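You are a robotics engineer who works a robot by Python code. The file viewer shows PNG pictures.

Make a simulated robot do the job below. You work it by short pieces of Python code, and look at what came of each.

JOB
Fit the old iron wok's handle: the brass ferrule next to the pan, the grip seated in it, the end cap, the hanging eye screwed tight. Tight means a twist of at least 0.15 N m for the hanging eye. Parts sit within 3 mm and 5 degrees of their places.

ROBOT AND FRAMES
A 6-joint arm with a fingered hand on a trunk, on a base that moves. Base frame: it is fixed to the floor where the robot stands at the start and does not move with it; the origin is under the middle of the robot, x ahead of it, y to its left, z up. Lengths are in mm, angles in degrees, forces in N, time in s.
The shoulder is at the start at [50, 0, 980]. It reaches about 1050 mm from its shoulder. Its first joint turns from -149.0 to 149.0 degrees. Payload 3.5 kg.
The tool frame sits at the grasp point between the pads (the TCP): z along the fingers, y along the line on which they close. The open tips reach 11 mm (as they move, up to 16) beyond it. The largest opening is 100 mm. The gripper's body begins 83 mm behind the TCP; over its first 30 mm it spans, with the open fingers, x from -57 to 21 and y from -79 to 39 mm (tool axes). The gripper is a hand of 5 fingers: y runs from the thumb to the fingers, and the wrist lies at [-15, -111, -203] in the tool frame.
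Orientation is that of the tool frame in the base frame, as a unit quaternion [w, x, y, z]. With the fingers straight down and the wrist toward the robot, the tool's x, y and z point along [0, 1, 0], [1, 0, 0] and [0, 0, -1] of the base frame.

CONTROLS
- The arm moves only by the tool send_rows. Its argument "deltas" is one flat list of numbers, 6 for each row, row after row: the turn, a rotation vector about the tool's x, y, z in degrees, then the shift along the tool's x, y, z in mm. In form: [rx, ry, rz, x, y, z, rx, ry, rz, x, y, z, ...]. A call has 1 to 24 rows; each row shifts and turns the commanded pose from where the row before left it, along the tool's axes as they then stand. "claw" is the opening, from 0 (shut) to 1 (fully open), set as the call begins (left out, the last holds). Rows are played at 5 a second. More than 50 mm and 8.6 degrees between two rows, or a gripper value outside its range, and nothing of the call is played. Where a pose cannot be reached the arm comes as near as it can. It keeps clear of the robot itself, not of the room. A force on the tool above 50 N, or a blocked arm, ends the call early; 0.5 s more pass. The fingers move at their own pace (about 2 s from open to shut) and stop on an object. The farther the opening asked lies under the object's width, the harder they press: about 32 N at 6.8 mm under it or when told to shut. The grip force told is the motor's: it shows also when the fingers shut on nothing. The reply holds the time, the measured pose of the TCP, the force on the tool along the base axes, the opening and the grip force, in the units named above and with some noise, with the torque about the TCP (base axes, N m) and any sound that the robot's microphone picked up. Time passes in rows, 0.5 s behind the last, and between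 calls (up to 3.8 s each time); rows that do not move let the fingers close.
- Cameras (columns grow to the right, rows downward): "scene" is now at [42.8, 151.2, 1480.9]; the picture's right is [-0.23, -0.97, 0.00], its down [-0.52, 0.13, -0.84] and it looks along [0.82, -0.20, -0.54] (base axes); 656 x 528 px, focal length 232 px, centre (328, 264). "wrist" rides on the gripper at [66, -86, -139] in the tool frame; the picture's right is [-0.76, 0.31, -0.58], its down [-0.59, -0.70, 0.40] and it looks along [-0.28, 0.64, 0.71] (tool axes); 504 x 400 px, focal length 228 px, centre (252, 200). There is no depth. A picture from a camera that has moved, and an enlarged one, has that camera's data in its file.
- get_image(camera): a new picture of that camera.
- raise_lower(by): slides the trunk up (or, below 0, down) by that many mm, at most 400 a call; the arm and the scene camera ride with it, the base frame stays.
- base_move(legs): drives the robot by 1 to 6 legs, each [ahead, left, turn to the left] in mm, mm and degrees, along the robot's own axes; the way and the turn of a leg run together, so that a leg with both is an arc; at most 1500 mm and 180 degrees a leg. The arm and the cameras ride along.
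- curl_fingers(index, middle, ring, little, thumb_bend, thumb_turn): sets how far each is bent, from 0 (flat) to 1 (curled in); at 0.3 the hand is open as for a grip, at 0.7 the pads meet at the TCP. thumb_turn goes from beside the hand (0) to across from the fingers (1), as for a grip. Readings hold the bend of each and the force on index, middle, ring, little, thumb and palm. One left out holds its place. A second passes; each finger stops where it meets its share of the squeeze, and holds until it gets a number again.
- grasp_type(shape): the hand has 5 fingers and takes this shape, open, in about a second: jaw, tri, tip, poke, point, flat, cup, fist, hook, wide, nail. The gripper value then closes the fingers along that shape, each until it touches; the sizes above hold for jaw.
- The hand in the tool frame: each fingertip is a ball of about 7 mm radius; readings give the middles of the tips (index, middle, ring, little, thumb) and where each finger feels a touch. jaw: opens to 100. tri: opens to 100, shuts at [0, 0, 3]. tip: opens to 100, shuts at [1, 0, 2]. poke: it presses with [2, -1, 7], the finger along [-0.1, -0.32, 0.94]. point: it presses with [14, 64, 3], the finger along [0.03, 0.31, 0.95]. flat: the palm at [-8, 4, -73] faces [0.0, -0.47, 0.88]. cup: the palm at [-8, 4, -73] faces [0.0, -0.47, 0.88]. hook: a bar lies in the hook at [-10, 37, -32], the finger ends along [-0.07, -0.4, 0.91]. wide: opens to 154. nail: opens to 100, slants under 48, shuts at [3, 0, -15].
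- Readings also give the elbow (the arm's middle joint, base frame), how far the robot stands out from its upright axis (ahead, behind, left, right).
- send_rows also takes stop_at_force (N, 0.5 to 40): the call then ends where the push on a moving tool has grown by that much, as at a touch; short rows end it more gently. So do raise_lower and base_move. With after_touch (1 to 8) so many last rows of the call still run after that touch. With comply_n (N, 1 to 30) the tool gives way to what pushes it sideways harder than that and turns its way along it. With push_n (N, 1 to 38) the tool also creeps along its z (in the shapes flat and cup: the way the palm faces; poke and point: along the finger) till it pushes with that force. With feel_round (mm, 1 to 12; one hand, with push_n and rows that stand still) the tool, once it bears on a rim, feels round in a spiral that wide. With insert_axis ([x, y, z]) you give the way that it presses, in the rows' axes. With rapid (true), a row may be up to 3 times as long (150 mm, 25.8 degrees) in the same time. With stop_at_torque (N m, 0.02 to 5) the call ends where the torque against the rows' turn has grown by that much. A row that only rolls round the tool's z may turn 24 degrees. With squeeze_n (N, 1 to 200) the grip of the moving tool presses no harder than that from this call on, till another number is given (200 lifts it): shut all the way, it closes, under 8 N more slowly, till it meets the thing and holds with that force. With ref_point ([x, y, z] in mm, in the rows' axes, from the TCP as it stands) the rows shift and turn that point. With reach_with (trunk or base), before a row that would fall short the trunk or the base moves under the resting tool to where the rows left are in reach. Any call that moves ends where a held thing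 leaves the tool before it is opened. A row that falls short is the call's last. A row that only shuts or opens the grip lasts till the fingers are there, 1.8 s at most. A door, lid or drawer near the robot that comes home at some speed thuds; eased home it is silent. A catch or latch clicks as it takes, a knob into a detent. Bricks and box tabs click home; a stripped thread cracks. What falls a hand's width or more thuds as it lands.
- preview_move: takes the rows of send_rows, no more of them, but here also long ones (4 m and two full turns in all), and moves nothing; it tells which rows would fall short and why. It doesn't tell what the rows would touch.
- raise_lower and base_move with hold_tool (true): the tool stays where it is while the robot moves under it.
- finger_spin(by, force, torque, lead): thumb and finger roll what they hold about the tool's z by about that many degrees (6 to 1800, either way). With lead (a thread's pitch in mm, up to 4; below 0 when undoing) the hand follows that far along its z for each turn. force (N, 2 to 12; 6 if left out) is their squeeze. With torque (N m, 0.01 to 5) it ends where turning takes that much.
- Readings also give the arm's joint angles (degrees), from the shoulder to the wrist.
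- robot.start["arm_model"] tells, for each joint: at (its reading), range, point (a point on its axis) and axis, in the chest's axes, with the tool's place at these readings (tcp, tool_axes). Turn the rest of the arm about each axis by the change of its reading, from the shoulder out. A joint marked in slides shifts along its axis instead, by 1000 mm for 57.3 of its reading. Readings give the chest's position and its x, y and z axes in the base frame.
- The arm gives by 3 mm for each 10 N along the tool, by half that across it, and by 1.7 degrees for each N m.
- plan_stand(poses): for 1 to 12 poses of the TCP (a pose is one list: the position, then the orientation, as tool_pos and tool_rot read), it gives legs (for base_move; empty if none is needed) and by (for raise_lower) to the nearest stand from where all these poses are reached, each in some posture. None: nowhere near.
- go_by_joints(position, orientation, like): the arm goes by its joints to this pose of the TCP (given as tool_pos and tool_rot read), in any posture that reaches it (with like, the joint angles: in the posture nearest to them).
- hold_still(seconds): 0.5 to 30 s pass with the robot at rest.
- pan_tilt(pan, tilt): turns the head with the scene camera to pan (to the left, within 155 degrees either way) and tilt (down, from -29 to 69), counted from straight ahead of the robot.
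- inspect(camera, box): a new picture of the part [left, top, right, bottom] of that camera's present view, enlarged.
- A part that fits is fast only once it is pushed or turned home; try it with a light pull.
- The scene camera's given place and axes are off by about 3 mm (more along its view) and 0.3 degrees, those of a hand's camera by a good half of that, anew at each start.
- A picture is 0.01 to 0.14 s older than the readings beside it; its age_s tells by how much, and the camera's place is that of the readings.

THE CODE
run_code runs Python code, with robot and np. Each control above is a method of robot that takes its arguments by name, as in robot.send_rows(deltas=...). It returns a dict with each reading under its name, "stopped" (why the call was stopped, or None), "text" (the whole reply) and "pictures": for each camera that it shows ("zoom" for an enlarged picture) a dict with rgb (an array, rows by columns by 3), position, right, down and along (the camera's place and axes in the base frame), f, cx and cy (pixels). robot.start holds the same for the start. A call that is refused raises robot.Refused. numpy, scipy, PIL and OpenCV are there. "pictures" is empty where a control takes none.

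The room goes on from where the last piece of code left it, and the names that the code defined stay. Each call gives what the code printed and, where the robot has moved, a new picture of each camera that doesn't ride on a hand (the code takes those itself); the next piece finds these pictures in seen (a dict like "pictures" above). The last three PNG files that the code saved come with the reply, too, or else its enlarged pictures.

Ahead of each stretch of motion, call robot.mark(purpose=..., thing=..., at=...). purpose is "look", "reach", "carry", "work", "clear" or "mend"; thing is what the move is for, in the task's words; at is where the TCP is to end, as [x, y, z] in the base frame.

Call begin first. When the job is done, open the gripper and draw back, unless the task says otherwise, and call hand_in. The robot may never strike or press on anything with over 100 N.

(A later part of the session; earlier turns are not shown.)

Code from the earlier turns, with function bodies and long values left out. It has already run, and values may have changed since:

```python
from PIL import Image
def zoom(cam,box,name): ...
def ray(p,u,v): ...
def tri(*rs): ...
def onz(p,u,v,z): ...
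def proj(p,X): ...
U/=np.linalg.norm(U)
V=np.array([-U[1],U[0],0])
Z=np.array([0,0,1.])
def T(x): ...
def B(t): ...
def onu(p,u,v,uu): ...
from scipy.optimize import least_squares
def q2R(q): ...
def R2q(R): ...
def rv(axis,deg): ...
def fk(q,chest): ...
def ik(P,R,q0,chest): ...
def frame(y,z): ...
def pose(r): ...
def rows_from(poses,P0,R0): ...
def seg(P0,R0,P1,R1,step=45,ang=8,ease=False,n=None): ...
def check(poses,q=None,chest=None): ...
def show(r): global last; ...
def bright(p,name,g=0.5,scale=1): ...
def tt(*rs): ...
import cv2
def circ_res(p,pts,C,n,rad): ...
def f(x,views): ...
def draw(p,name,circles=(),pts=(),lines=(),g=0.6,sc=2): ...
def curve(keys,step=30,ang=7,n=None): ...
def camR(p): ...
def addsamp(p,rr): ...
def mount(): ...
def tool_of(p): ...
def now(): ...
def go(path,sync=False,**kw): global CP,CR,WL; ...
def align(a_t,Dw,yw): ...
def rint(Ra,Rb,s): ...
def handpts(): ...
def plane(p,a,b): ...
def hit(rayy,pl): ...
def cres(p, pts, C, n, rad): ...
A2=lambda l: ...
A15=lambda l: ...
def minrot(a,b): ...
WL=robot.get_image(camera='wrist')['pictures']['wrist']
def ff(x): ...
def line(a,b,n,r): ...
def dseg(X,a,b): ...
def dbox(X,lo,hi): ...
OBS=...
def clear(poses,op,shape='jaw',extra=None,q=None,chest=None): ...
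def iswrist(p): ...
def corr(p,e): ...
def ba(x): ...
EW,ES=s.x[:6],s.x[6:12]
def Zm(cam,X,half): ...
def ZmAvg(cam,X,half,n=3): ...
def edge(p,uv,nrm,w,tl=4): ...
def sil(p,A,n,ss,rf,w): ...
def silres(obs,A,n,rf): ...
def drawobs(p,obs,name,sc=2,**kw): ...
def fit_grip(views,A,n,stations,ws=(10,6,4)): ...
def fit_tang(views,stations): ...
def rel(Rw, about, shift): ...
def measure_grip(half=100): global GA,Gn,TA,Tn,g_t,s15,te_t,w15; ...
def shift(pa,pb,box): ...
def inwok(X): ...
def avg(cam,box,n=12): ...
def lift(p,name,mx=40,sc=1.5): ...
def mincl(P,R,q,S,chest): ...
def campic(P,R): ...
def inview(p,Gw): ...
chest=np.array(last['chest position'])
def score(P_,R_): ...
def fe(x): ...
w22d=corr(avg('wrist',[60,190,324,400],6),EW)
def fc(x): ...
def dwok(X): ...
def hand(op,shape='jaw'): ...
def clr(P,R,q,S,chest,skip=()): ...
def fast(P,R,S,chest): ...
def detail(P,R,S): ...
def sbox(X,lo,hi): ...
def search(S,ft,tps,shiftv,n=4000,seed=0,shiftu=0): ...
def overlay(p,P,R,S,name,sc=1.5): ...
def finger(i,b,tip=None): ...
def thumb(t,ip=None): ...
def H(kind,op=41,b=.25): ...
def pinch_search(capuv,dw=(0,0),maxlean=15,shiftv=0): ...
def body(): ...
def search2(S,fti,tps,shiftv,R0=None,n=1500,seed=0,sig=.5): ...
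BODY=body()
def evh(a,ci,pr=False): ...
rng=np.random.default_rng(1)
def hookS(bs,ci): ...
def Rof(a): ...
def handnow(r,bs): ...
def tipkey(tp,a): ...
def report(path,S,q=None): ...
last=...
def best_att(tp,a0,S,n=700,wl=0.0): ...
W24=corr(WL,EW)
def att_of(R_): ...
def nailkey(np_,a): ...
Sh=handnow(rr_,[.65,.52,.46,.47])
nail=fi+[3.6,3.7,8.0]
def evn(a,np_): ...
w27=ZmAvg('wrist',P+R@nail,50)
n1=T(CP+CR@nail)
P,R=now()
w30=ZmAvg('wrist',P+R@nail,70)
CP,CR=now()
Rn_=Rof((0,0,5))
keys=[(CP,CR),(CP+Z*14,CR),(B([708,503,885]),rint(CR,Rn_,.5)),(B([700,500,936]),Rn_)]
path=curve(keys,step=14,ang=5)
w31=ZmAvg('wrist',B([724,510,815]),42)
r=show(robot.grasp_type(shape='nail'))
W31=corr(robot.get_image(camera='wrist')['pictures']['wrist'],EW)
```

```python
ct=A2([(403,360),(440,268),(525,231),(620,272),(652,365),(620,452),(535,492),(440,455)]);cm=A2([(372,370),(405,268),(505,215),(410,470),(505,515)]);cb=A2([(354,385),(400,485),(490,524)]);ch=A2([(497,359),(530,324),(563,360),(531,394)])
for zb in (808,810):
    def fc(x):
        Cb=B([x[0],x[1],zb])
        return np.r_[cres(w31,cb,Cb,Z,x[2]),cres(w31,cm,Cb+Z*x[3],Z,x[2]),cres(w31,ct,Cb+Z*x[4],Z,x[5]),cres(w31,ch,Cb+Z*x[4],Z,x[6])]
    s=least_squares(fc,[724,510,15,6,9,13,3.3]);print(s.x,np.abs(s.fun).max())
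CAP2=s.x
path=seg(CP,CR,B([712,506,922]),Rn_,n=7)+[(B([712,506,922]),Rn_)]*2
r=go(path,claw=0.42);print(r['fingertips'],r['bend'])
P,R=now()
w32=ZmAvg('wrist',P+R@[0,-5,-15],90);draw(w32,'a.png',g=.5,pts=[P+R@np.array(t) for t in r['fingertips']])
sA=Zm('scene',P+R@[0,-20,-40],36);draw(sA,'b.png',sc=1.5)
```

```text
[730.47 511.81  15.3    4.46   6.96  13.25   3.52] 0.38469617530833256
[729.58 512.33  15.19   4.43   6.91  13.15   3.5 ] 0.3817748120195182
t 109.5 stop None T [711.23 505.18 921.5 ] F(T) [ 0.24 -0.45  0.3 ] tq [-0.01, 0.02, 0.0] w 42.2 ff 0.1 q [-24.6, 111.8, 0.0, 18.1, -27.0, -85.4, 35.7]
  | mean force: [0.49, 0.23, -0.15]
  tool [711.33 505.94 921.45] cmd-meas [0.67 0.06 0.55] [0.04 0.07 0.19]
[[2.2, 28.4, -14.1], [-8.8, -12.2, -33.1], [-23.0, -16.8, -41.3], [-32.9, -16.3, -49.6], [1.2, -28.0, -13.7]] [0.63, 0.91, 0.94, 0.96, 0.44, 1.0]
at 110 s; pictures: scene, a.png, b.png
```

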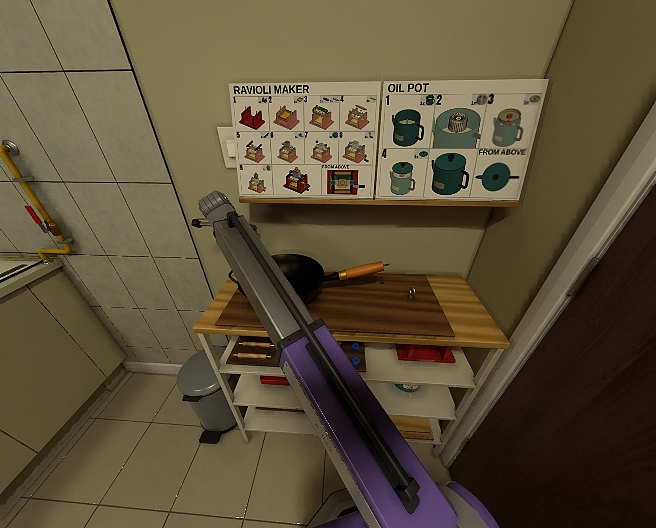

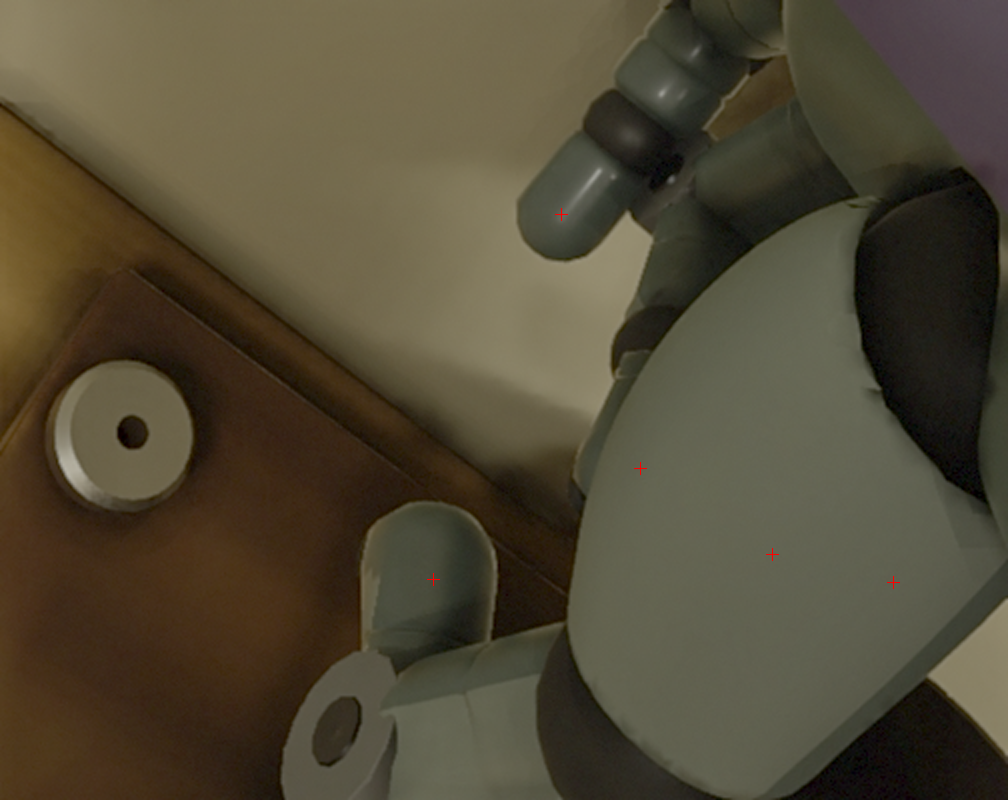

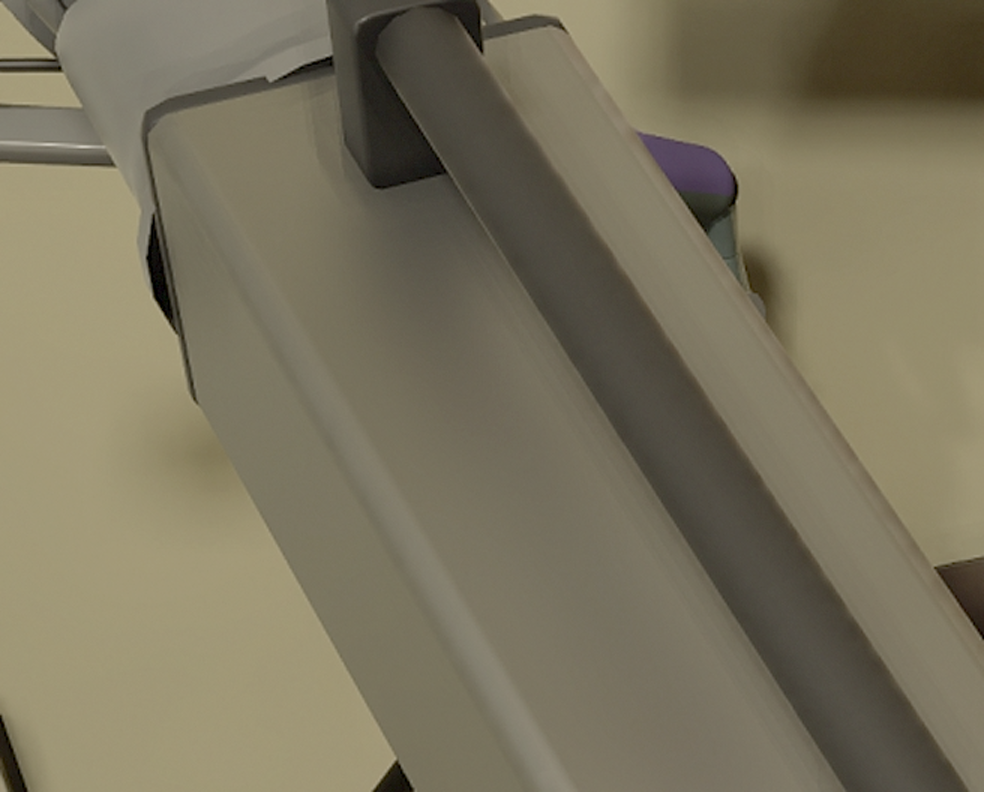

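```python
w33=corr(avg('wrist',[190,120,380,330],4),EW);draw(w33,'a.png',g=.45)
o,d=ray(w32,132/2,432/2);print('cap hole',T(o+d*(816.5-o[2])/d[2]),T(tri(ray(w32,132/2,432/2),ray(w31,530/2,359/2),ray(w30,525/2,400/2))[0]))
print('wall',[T(onz(w32,u/2,v/2,801.5)).round(1) for u,v in ((0,100),(400,418))],'board edge',[T(onz(w32,u/2,v/2,809.5)).round(1) for u,v in ((132,269),(400,470))])
def ontool(p,u,v,x):
    o,d=ray(p,u,v);o=R.T@(o-P);d=R.T@d;return o+d*(x-o[0])/d[0]
print('tip',ontool(w32,561/2,214/2,2.2),'DIP',ontool(w32,627/2,130/2,4),'thumb IP',ontool(w32,337/2,730/2,9))
```

```text
cap hole [728.65 512.36 816.5 ] [727.92 512.76 818.68]
wall [array([779.9, 571.4, 801.5]), array([777.4, 449.6, 801.5])] board edge [array([761.7, 528.6, 809.5]), array([761.4, 448.4, 809.5])]
tip [  2.2   28.35 -14.13] DIP [  4.    36.02 -27.76] thumb IP [  9.   -49.58 -20.39]
at 110 s; pictures: a.png
```

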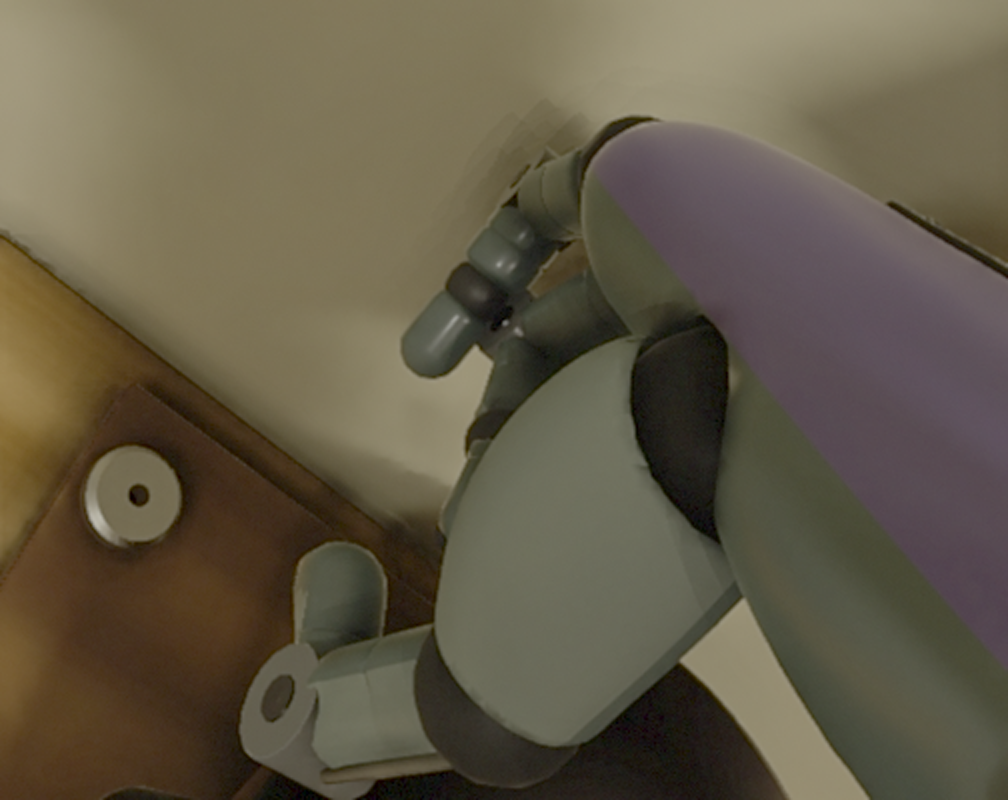

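```python
print('PIP',ontool(w33,530/2,200/2,7),ontool(w33,530/2,200/2,9),'thumb MCP',ontool(w33,480/2,700/2,1))
def nailS(op=42):
    d=(42-op)/2
    t=np.array([2.2,28.4-d,-14.1]);dp=np.array([4,36-d*.85,-27.8]);pp=np.array([7,49-d*.55,-48]);kn=np.array([12,25,-80])
    tt_=np.array([1.2,-28+d,-13.7]);ip=np.array([1,-49.6+d*.9,-20.4]);mc=np.array([0,-50+d*.5,-53])
    S=[list(t)+[7],list(tt_)+[7],list(dp)+[8],list((dp+pp)/2)+[8]]+line(pp,kn,5,9.5)+[list((tt_+ip)/2)+[7.5],list(ip)+[10]]+line(ip,mc,3,9)[1:]+line(mc,[-3,-40,-100],5,13.5)
    return np.array(S+finger(1,.91,[-8.8,-12.2,-33.1])+finger(2,.94,[-23,-16.8,-41.3])+finger(3,.96,[-33,-16.3,-49.6])+BODY)
Sn=nailS(40);overlay(w33,P,R,nailS(42)[:18],'a.png',2)
OBS['wall']=lambda X:779.5-X[:,0]
HP=np.array([(653,485,884),(647,512,900),(578,514,900),(569,484,883)],float)
def pinch2(cu,maxlean,ch_):
    best=[]
    for yaw in range(-110,21,5):
        for lean in range(-maxlean,maxlean+1,5):
            R_=Rof((yaw,0,lean));P_=B([cu[0],cu[1],818.5])-R_@[1.7,0,-14]
            c,L_,ang=fast(P_,R_,Sn,ch_);cb=c.pop('board')
            if cb>-1.5 and ang<112 and L_<808: best.append((round(min(c.values()),1),yaw,lean,round(L_),round(ang),{k_:round(v_) for k_,v_ in c.items() if k_!='ledge'}))
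    best.sort(key=lambda b:-b[0]);return best[0]
for nm,ch_ in (('here',chest),('up150',chest+Z*150),('left200',chest+V*200),('left400',chest+V*400)):
    for ml in (5,15,25): print(nm,ml,pinch2((728.3,512.5),ml,ch_),'| cap at 715:',pinch2((715,513),ml,ch_)[:3])
```

```text
PIP [  7.    50.66 -42.69] [  9.    46.09 -45.98] thumb MCP [  1.   -48.93 -55.76]
here 5 (np.float64(-1.0), 20, 5, 758, 70, {'wok': 9, 'helper': 15, 'wall': -1}) | cap at 715: (np.float64(4.3), 15, 5)
here 15 (np.float64(0.9), 20, 15, 768, 73, {'wok': 16, 'helper': 6, 'wall': 1}) | cap at 715: (np.float64(5.6), 0, 15)
here 25 (np.float64(2.7), 20, 25, 778, 75, {'wok': 15, 'helper': 3, 'wall': 3}) | cap at 715: (np.float64(7.2), 5, 25)
up150 5 (np.float64(-0.3), -40, 0, 807, 88, {'wok': 0, 'helper': 6, 'wall': 1}) | cap at 715: (np.float64(4.3), 15, 5)
up150 15 (np.float64(0.9), 20, 15, 748, 63, {'wok': 17, 'helper': 6, 'wall': 1}) | cap at 715: (np.float64(5.6), 0, 15)
up150 25 (np.float64(2.7), 20, 25, 760, 66, {'wok': 24, 'helper': 3, 'wall': 3}) | cap at 715: (np.float64(7.2), 5, 25)
left200 5 (np.float64(2.1), -50, 5, 740, 100, {'wok': 2, 'helper': 18, 'wall': 4}) | cap at 715: (np.float64(4.3), 15, 5)
left200 15 (np.float64(4.8), -55, 10, 766, 107, {'wok': 8, 'helper': 23, 'wall': 5}) | cap at 715: (np.float64(9.3), -45, 15)
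left200 25 (np.float64(7.5), -100, -25, 755, 109, {'wok': 14, 'helper': 7, 'wall': 11}) | cap at 715: (np.float64(11.1), -50, 20)
left400 5 (np.float64(2.1), -50, 5, 660, 93, {'wok': 2, 'helper': 18, 'wall': 4}) | cap at 715: (np.float64(4.3), 15, 5)
left400 15 (np.float64(4.8), -55, 10, 684, 99, {'wok': 8, 'helper': 29, 'wall': 5}) | cap at 715: (np.float64(9.3), -45, 15)
left400 25 (np.float64(7.5), -100, -25, 663, 100, {'wok': 14, 'helper': 7, 'wall': 11}) | cap at 715: (np.float64(11.1), -50, 20)
at 110 s; pictures: a.png
```

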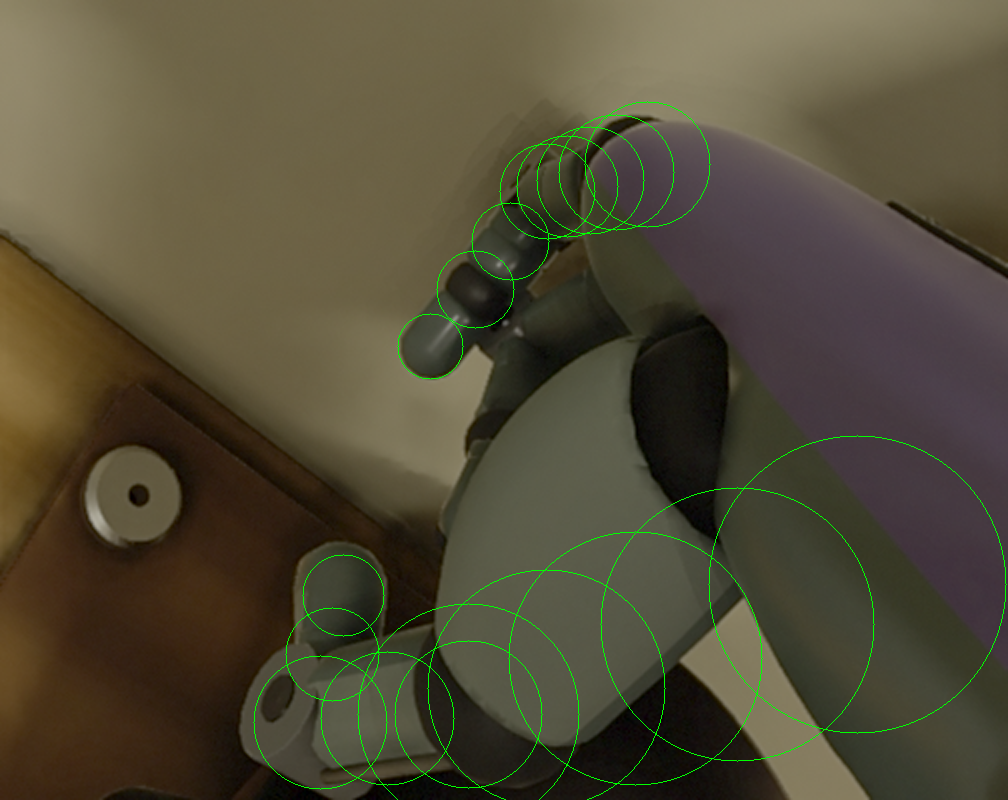

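```python
Sn=nailS(42);capc=B([728.3,512.5,818.8]);res=[]
for yaw in range(-10,36,3):
    for lean in range(0,19,2):
        R_=Rof((yaw,0,lean));P_=capc-R_@[1.7,6.0,-14]
        c,L_,ang=fast(P_,R_,Sn,chest);cb=c.pop('board');res.append((round(min(c.values())-lean*.08,1),yaw,lean,{k_:round(v_,1) for k_,v_ in c.items() if k_!='ledge'},round(cb,1)))
res.sort(key=lambda b:-b[0])
for x_ in res[:5]: print(x_)
_,yaw,lean,_,_=res[0];Rc_=Rof((yaw,0,lean));Pc=capc-Rc_@[1.7,6.0,-14]
keys=[(CP,CR),(Pc+Z*75-U*3+V*3,rint(CR,Rc_,.7)),(Pc+Z*22,Rc_)]
path=curve(keys,step=12,ang=4);report(path+[(Pc+Z*10,Rc_),(Pc,Rc_)],Sn)
```

```text
(np.float64(7.9), 29, 12, {'wok': np.float64(9.3), 'helper': np.float64(8.8), 'wall': np.float64(9.1)}, np.float64(6.7))
(np.float64(7.5), 26, 12, {'wok': np.float64(11.1), 'helper': np.float64(9.0), 'wall': np.float64(8.4)}, np.float64(6.7))
(np.float64(7.4), 32, 14, {'wok': np.float64(8.7), 'helper': np.float64(8.5), 'wall': np.float64(9.5)}, np.float64(6.7))
(np.float64(7.1), 26, 10, {'wok': np.float64(9.7), 'helper': np.float64(9.2), 'wall': np.float64(7.9)}, np.float64(6.7))
(np.float64(6.9), 29, 10, {'wok': np.float64(7.8), 'helper': np.float64(9.2), 'wall': np.float64(7.7)}, np.float64(6.7))
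[743. 512. 930.] [-24.  111.   18.1 -26.  -84.   32. ] {'wall': 8, 'ledge': 4, 'helper': 24}
[744. 515. 923.] [-24.  111.   17.9 -25.  -82.   29. ] {'wall': 7, 'ledge': 1, 'helper': 20}
[746. 518. 915.] [-24.  110.   17.6 -24.  -80.   25. ] {'wall': 6, 'ledge': -2, 'helper': 16}
[747. 520. 907.] [-24.  110.   17.4 -22.  -78.   21. ] {'wall': 6, 'ledge': -4, 'wok': 19, 'helper': 13}
[747. 522. 898.] [-23.  109.   17.1 -21.  -77.   17. ] {'wall': 7, 'ledge': -2, 'wok': 11, 'helper': 10}
[747. 523. 888.] [-23.  108.   16.9 -20.  -75.   15. ] {'wall': 7, 'ledge': 2, 'wok': 7, 'helper': 8}
[748. 524. 878.] [-23.  108.   16.7 -19.  -74.   13. ] {'wall': 8, 'ledge': 10, 'wok': 7, 'helper': 8}
[748. 524. 866.] [-23.  107.   16.4 -18.  -73.   11. ] {'wall': 8, 'ledge': 19, 'wok': 7, 'helper': 8}
[748. 524. 854.] [-22.  106.   16.2 -18.  -72.    9. ] {'wall': 9, 'wok': 2, 'helper': 5}
[748. 524. 841.] [-22.  105.   15.9 -17.  -70.    7. ] {'wall': 9, 'wok': 3, 'helper': 5}
[748. 524. 829.] [-22.  104.   15.7 -17.  -69.    7. ] {'wall': 9, 'board': 17, 'wok': 6, 'helper': 7}
[748. 524. 819.] [-22.  104.   15.6 -17.  -69.    7. ] {'wall': 9, 'board': 7, 'wok': 9, 'helper': 9}
at 110 s; pictures: none, as the robot has not moved
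```

```python
def mk(h,x): R_=Rof((x[2],x[4],x[3]));return (capc+B([x[0],x[1],h])-R_@[1.7,6.0,-14],R_)
def evp(h,x):
    c,L_,ang=fast(*mk(h,x),Sn,chest);c.pop('board');return min(min(c.values()),808-L_+4,13)
xs={0:np.array([0,0,26,12,0.])};prev=xs[0]
for h in (12,25,40,60,80,100):
    x=prev.copy();cost=lambda x:evp(h,x)-0.06*np.abs((x-prev)*[1,1,.7,.7,2]).sum();b=cost(x)
    for j in range(700):
        x2=x+rng.normal(0,1.5,5)*[1,1,1.5,1,.4];b2=cost(x2)
        if b2>b:x,b=x2,b2
    xs[h]=x;prev=x;print(h,x,round(evp(h,x),1))
print(T(CP+CR@[1.7,6,-14])-T(capc))
```

```text
12 [-1.07 13.69 26.23 32.54  0.95] 13.0
25 [-0.68 14.97 24.23 38.84  1.04] 13.0
40 [-0.66 20.68 24.67 48.82 -1.1 ] 13
60 [-0.71 28.11 27.72 48.51 -1.47] 13.0
80 [-0.87 28.26 29.78 48.31 -1.81] 13
100 [-0.73 28.2  31.24 48.96 -1.9 ] 13
[-10.3   -3.59 117.  ]
at 110 s; pictures: none, as the robot has not moved
```

```python
keys=[(CP,CR),mk(90,[-4,10,10,12,0]),mk(60,[-1,14,20,16,0]),mk(35,[0,10,25,16,0]),mk(14,[0,2,26,13,0])]
path=curve(keys,step=12,ang=4);report(path+[mk(7,[0,0,26,12,0]),mk(0,[0,0,26,12,0])],Sn)
```

```text
[743. 516. 928.] [-25.  111.   18.4 -27.  -85.   33. ] {'wall': 7, 'ledge': 8, 'helper': 23}
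[745. 522. 919.] [-25.  110.   18.4 -28.  -84.   29. ] {'wall': 6, 'ledge': 10, 'helper': 17}
[746. 526. 910.] [-25.  109.   18.4 -28.  -82.   26. ] {'wall': 6, 'ledge': 12, 'helper': 12}
[747. 530. 900.] [-25.  109.   18.2 -28.  -81.   22. ] {'wall': 6, 'ledge': 13, 'wok': 25, 'helper': 9}
[748. 533. 889.] [-25.  108.   17.9 -27.  -79.   19. ] {'wall': 6, 'ledge': 17, 'wok': 21, 'helper': 9}
[748. 535. 878.] [-25.  107.   17.6 -26.  -77.   16. ] {'wall': 7, 'ledge': 22, 'wok': 20, 'helper': 10}
[749. 534. 866.] [-25.  106.   17.3 -25.  -75.   14. ] {'wall': 8, 'wok': 20, 'helper': 7}
[748. 533. 855.] [-24.  106.   16.8 -24.  -73.   11. ] {'wall': 9, 'wok': 14, 'helper': 6}
[748. 529. 844.] [-24.  105.   16.5 -22.  -72.   11. ] {'wall': 9, 'wok': 12, 'helper': 6}
[748. 525. 833.] [-23. 104.  16. -20. -71.  10.] {'wall': 9, 'board': 21, 'wok': 10, 'helper': 7}
[748. 523. 826.] [-23.  104.   15.8 -19.  -70.   11. ] {'wall': 8, 'board': 14, 'wok': 9, 'helper': 8}
[748. 523. 819.] [-23.  104.   15.7 -19.  -70.   11. ] {'wall': 8, 'board': 7, 'wok': 11, 'helper': 9}
at 110 s; pictures: none, as the robot has not moved
```

```python
r=go(path,stop_at_force=4);print(r['fingertips'],r['finger forces'])
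P,R=now()
w34=ZmAvg('wrist',P+R@[0,0,-5],70);draw(w34,'a.png',g=.45,pts=[P+R@np.array(t) for t in r['fingertips']],circles=[(B([728.3,512.5,816.8]),Z,13.2)])
W34=corr(WL,EW);draw(W34,'b.png',g=.45)
```

```text
t 114.2 stop None T [723.92 507.1  819.7 ] F(T) [-0.24  0.76 -0.2 ] tq [0.01, 0.04, -0.02] w 42.2 ff 0.1 q [-22.9, 104.6, 0.0, 15.9, -20.0, -70.7, 10.4]
  tool [724.44 508.64 819.31] cmd-meas [ 0.57 -1.09  0.23] [0.15 0.21 0.02]
[[2.2, 28.4, -14.1], [-8.8, -12.2, -33.1], [-23.0, -16.8, -41.3], [-32.9, -16.3, -49.6], [1.2, -28.0, -13.7]] [0.1, 0.0, 0.1, 0.0, 0.0, 0.0]
at 114 s; pictures: scene, a.png, b.png
```

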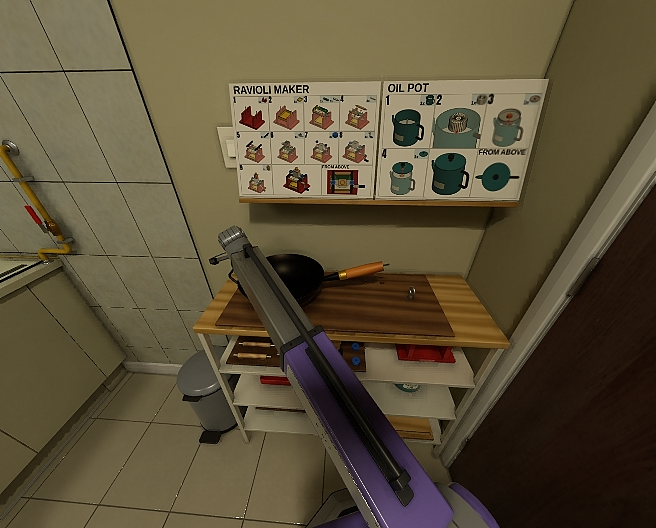

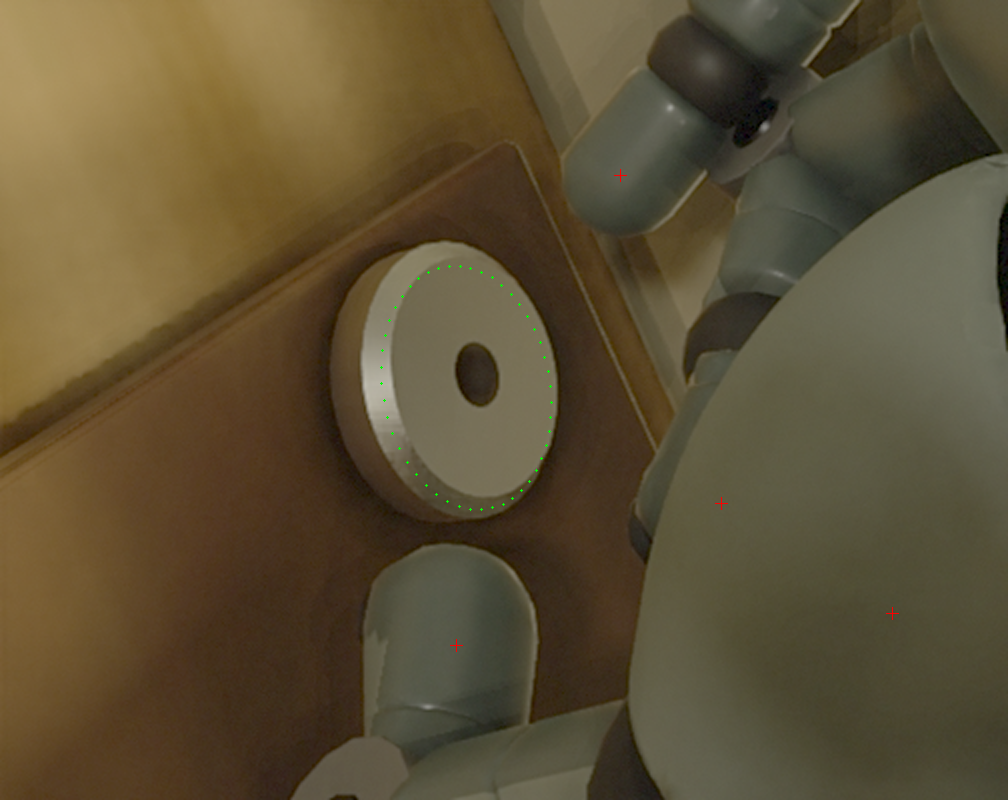

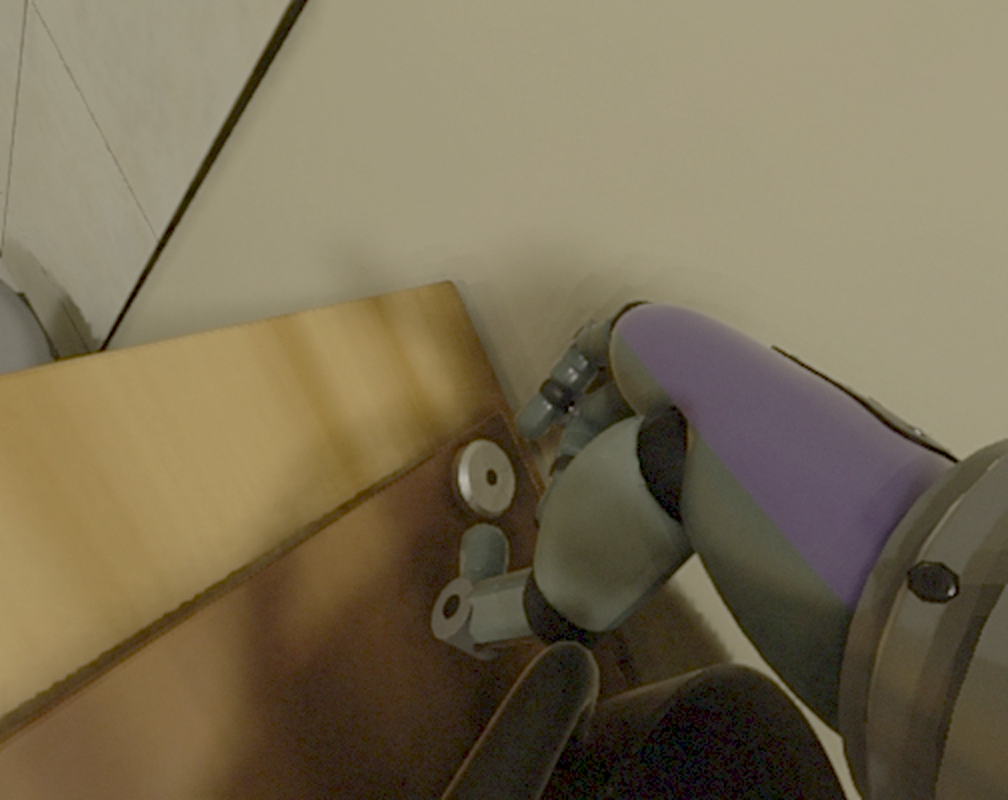

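```python
import inspect as _i
print(T(now()[0]), T(capc))
print(last['text'])
```

```text
[724.44 508.64 819.31] [728.3 512.5 818.8]
time: 114.2
tool_pos: [841.0, 271.9, 819.7]
tool_rot: [0.088, 0.646, 0.755, -0.074]
wrist_force: [0.0, 0.8, -0.2]
torque: [0.01, 0.04, -0.02]
grip_width: 42.2
finger_force: 0.1
shape: nail
bend: [0.63, 0.91, 0.94, 0.96, 0.44, 1.0]
finger forces: [0.1, 0.0, 0.1, 0.0, 0.0, 0.0]
fingertips: [[2.2, 28.4, -14.1], [-8.8, -12.2, -33.1], [-23.0, -16.8, -41.3], [-32.9, -16.3, -49.6], [1.2, -28.0, -13.7]]
joint angles: [-22.9, 104.6, 0.0, 15.9, -20.0, -70.7, 10.4]
elbow: [639.7, 247.9, 995.4]
joints allow a turn about the tool's z of: [50.0, -60.0]
trunk travel left (down, up): [-325.0, 385.0]
robot x, y, heading: [1.5, 0.4, 0.2]
stands out: [905.0, 310.0, 376.0, 310.0]
chest position: [0.8, 1.3, 830.5]
chest axes: [[1.0, 0.0, -0.001], [0.0, 1.0, -0.0013], [0.001, 0.0013, 1.0]]
head pan, tilt: [-13.5, 32.4]
at 114 s; pictures: none, as the robot has not moved
```

```python
w35=ZmAvg('wrist',capc,55,3)
s35=ZmAvg('scene',capc,22,3)
P,R=now()
tipsW=[P+R@np.array([2.2,28.4,-14.1]),P+R@np.array([1.2,-28,-13.7])]
draw(w35,'w35.png',circles=[(B([728.3,512.5,817.5]),Z,13.2),(B([728.3,512.5,817.5]),Z,3.5)],pts=tipsW)
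draw(s35,'s35.png',circles=[(B([728.3,512.5,817.5]),Z,13.2)],pts=tipsW)
Image.fromarray(cv2.resize(((w35['rgb']/255)**0.6*255).astype('uint8'),None,fx=2,fy=2,interpolation=cv2.INTER_CUBIC)).save('w35raw.png')
print([T(t) for t in tipsW], w35['rgb'].shape, T(w35['position']))
```

```text
[array([747.57, 525.92, 832.6 ]), array([697.37, 500.19, 832.3 ])] (400, 504, 3) [604.23 558.14 941.09]
at 114 s; pictures: w35.png, s35.png, w35raw.png
```

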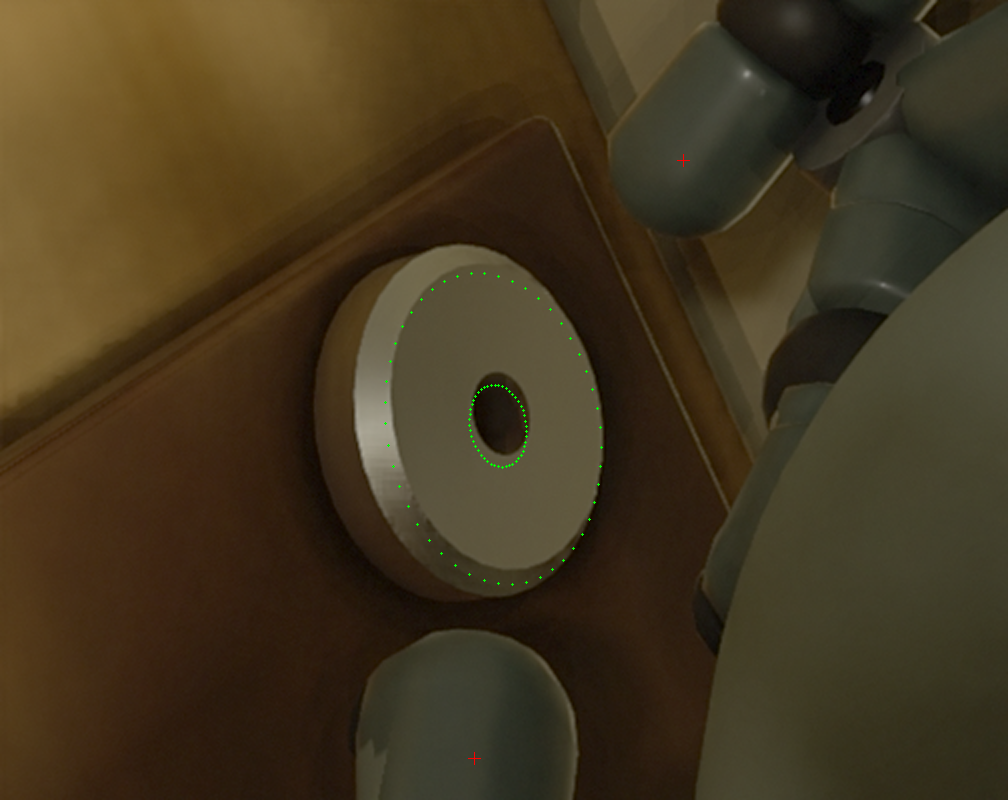

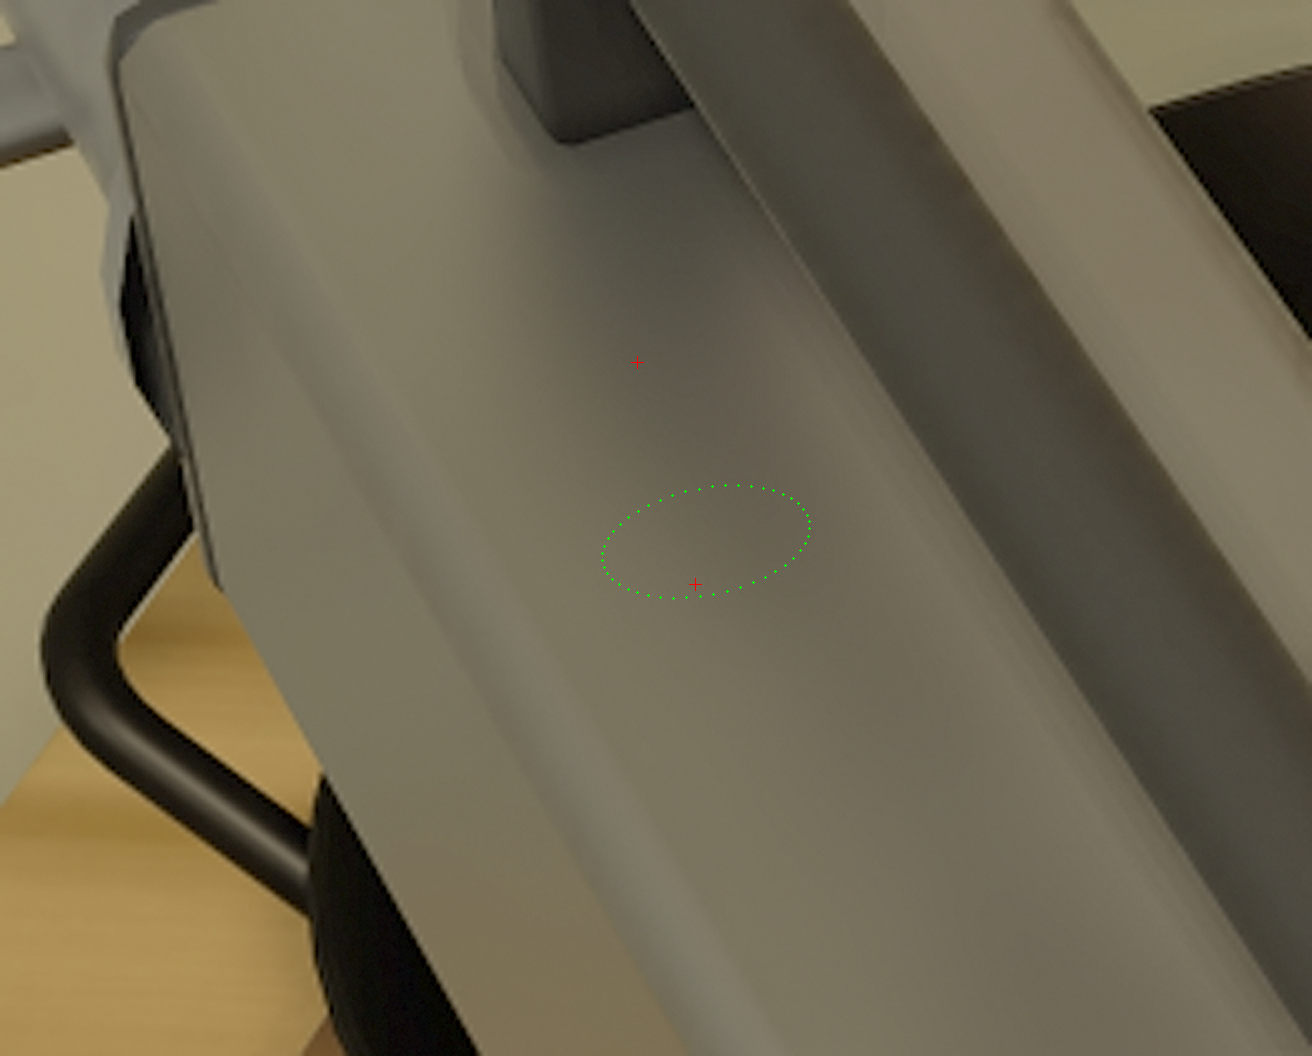

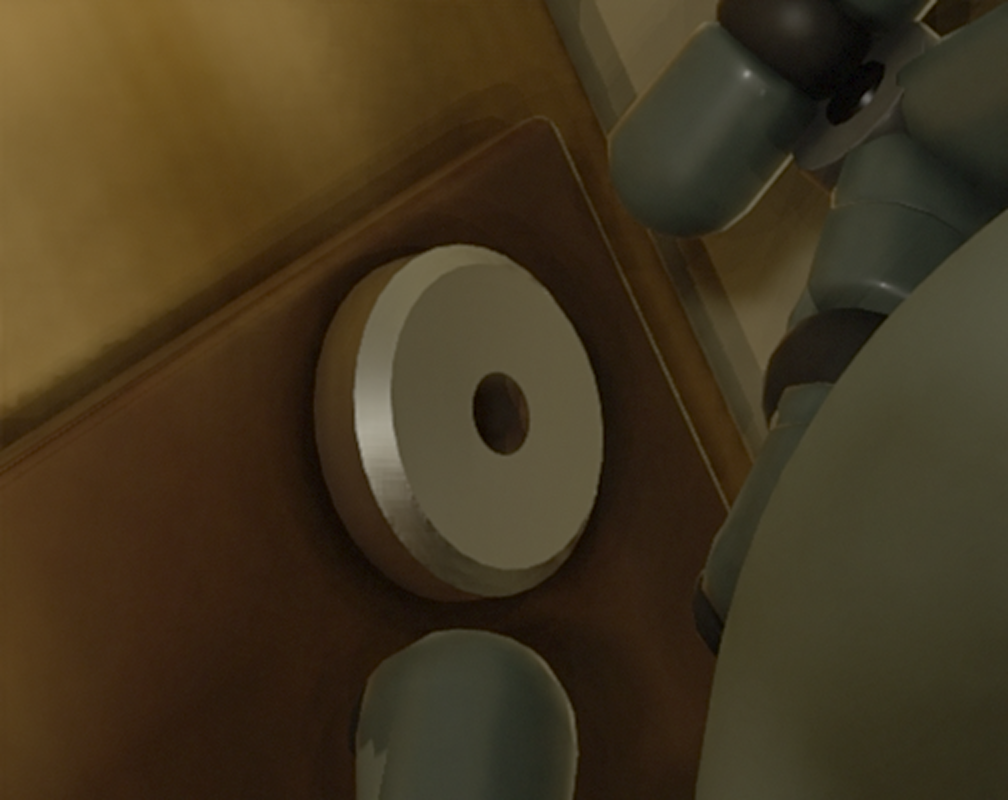

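```python
for z in [814.7,816.8,818.8]:
    X=onz(w35,501/2,413/2,z); print(z,T(X), R.T@(X-P))
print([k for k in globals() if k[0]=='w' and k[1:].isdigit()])
for nm in ['w30','w31','w32','w33','w34']:
    if nm in globals():
        p=globals()[nm]; print(nm,T(p['position']),proj(p,B([728.3,512.5,816.8]))*2,p['f'])
ims=[]
for nm in ['w31','w32','w33']:
    if nm in globals(): draw(globals()[nm],nm+'.png',pts=[onz(w35,501/2,413/2,z) for z in [812,816,820]])
```

```text
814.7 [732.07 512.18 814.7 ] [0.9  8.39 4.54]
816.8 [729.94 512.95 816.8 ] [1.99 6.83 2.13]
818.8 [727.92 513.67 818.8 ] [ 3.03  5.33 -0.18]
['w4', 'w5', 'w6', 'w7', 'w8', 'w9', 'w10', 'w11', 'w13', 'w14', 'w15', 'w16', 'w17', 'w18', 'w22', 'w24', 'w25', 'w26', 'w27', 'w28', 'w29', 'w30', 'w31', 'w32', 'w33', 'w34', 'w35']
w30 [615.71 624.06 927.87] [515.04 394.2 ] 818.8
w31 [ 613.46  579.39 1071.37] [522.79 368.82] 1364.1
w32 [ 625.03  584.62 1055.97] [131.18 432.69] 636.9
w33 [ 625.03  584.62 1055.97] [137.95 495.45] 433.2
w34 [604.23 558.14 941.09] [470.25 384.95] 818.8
at 114 s; pictures: w31.png, w32.png, w33.png
```

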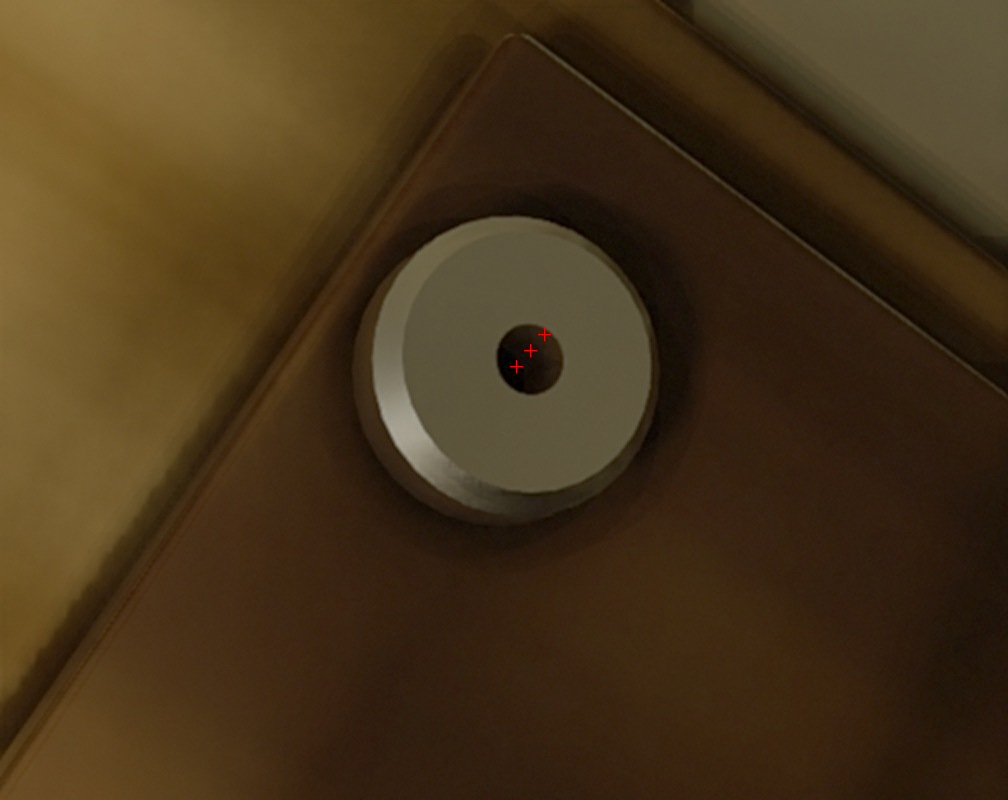

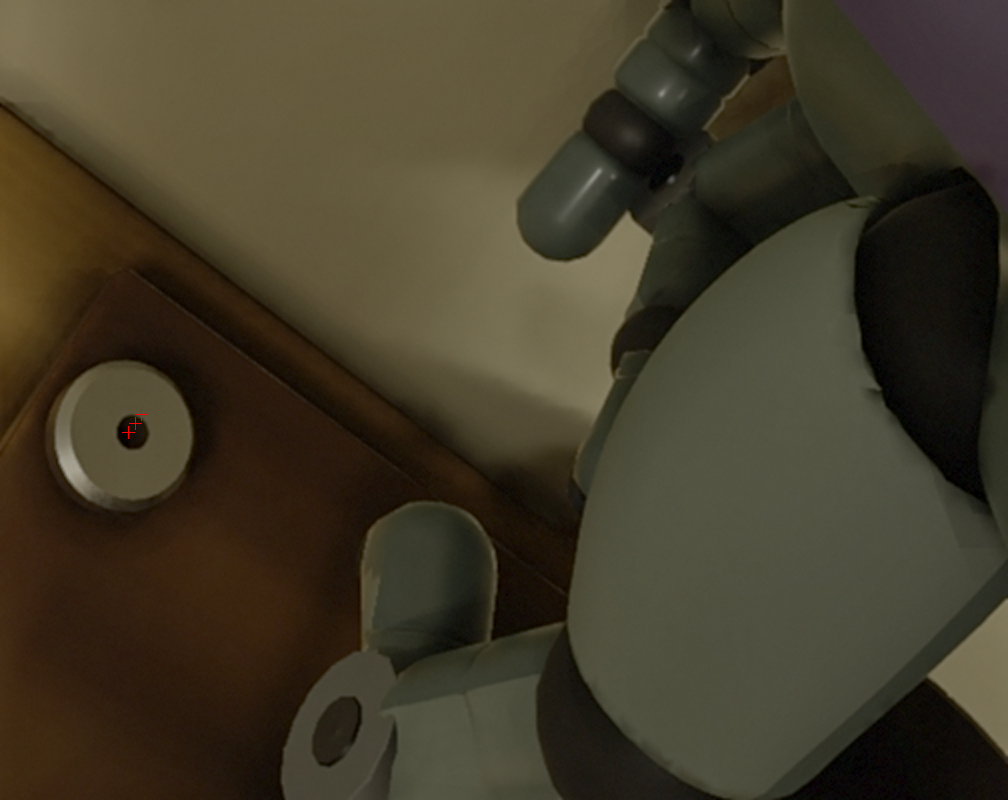

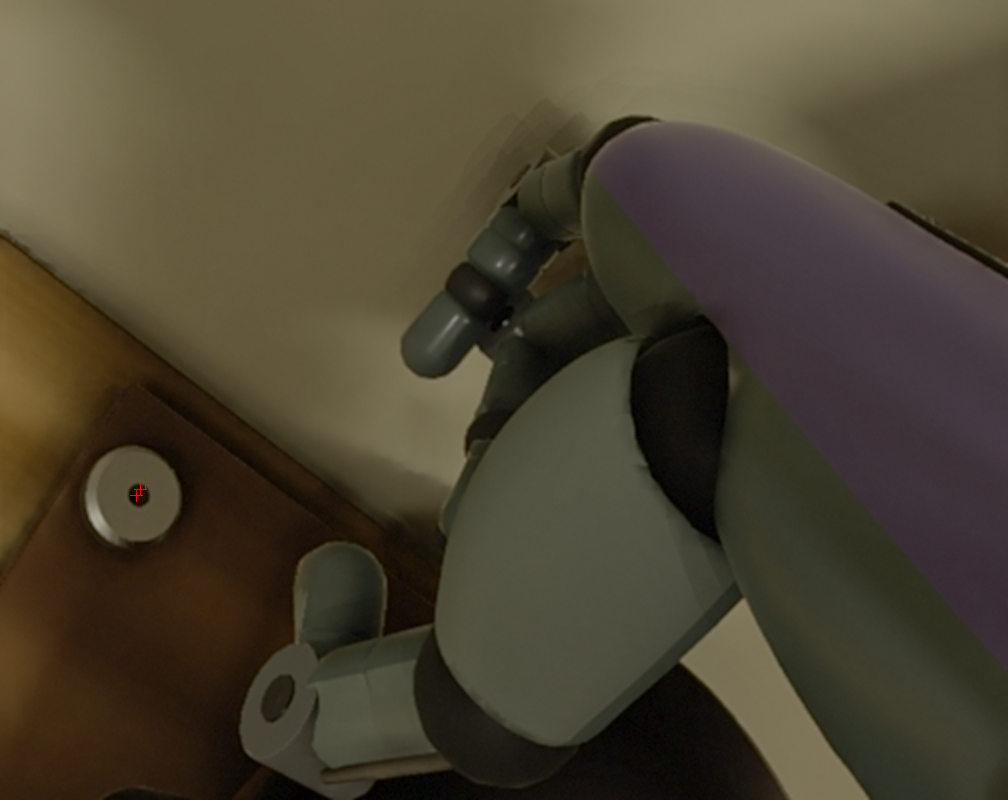

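```python
capc=B([729.6,513.0,814.8])
def mk(h,x): R_=Rof((x[2],x[4],x[3]));return (capc+B([x[0],x[1],h])-R_@[1.7,6.0,-10],R_)
for lean in [12,10]:
    path=[mk(8,[0,0,26,lean,0]),mk(3,[0,0,26,lean,0]),mk(0,[0,0,26,lean,0]),mk(-2,[0,0,26,lean,0])]
    report(path,nailS(42))
print(T(CP),T(P),T(path[2][0]))
print([T(path[2][0]+path[2][1]@np.array(t)) for t in [[2.2,28.4,-14.1],[1.2,-28,-13.7]]])
```

```text
[749. 524. 827.] [-23.  104.   15.9 -19.  -70.   11. ] {'wall': 7, 'board': 15, 'wok': 10, 'helper': 9}
[749. 524. 822.] [-23.  104.   15.9 -19.  -70.   11. ] {'wall': 7, 'board': 10, 'wok': 11, 'helper': 10}
[749. 524. 819.] [-23.  103.   15.8 -19.  -70.   11. ] {'wall': 7, 'board': 7, 'wok': 13, 'helper': 10}
[749. 524. 817.] [-23.  103.   15.8 -19.  -70.   11. ] {'wall': 7, 'board': 5, 'wok': 11, 'helper': 9}
[749. 524. 827.] [-22.  104.   15.8 -17.  -70.   11. ] {'wall': 7, 'board': 15, 'wok': 9, 'helper': 9}
[749. 524. 822.] [-22.  104.   15.8 -17.  -69.   11. ] {'wall': 7, 'board': 10, 'wok': 10, 'helper': 10}
[749. 524. 819.] [-22.  104.   15.7 -17.  -69.   11. ] {'wall': 7, 'board': 7, 'wok': 11, 'helper': 10}
[749. 524. 817.] [-22.  103.   15.7 -17.  -69.   11. ] {'wall': 7, 'board': 5, 'wok': 10, 'helper': 10}
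[725.01 507.55 819.54] [724.44 508.64 819.31] [725.7  507.3  805.25]
[array([749.21, 523.9 , 818.75]), array([698.98, 498.23, 818.53])]
at 114 s; pictures: none, as the robot has not moved
```

```python
x_=[0,0,26,12,0]
robot.mark(purpose='reach',thing='end cap',at=[float(a) for a in mk(0,x_)[0]])
path=[mk(h,x_) for h in [10,6,3,1.5,0,-1,-2,-3,-4,-5]]
r=go(path,stop_at_force=2.5)
w36=ZmAvg('wrist',capc,55,2)
P,R=now()
tipsW=[P+R@np.array(last['fingertips'][0]),P+R@np.array(last['fingertips'][4])]
print([T(t) for t in tipsW])
draw(w36,'w36.png',pts=tipsW)
```

```text
t 116.3 stop stopped in row 8: the force on the tool changed by as much as was asked; the commanded pose now lies on the row's line, as far along as the tool got T [724.31 506.17 805.4 ] F(T) [ 0.43 -0.39  1.8 ] tq [0.02, -0.05, -0.01] w 41.5 ff 0.1 q [-22.5, 103.7, 0.0, 15.7, -18.9, -69.6, 10.8]
  | touch: [[4.3, 29.5, -4.7], -, -, -, -]
  | stopped in row 8: the force on the tool changed by as much as was asked; the commanded pose now lies on the row's line, as far along as the tool got
  tool [724.83 506.46 806.31] cmd-meas [0. 0. 0.] [0. 0. 0.]
[array([748.11, 523.46, 819.7 ]), array([697.85, 497.85, 819.39])]
at 116 s; pictures: scene, w36.png
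```

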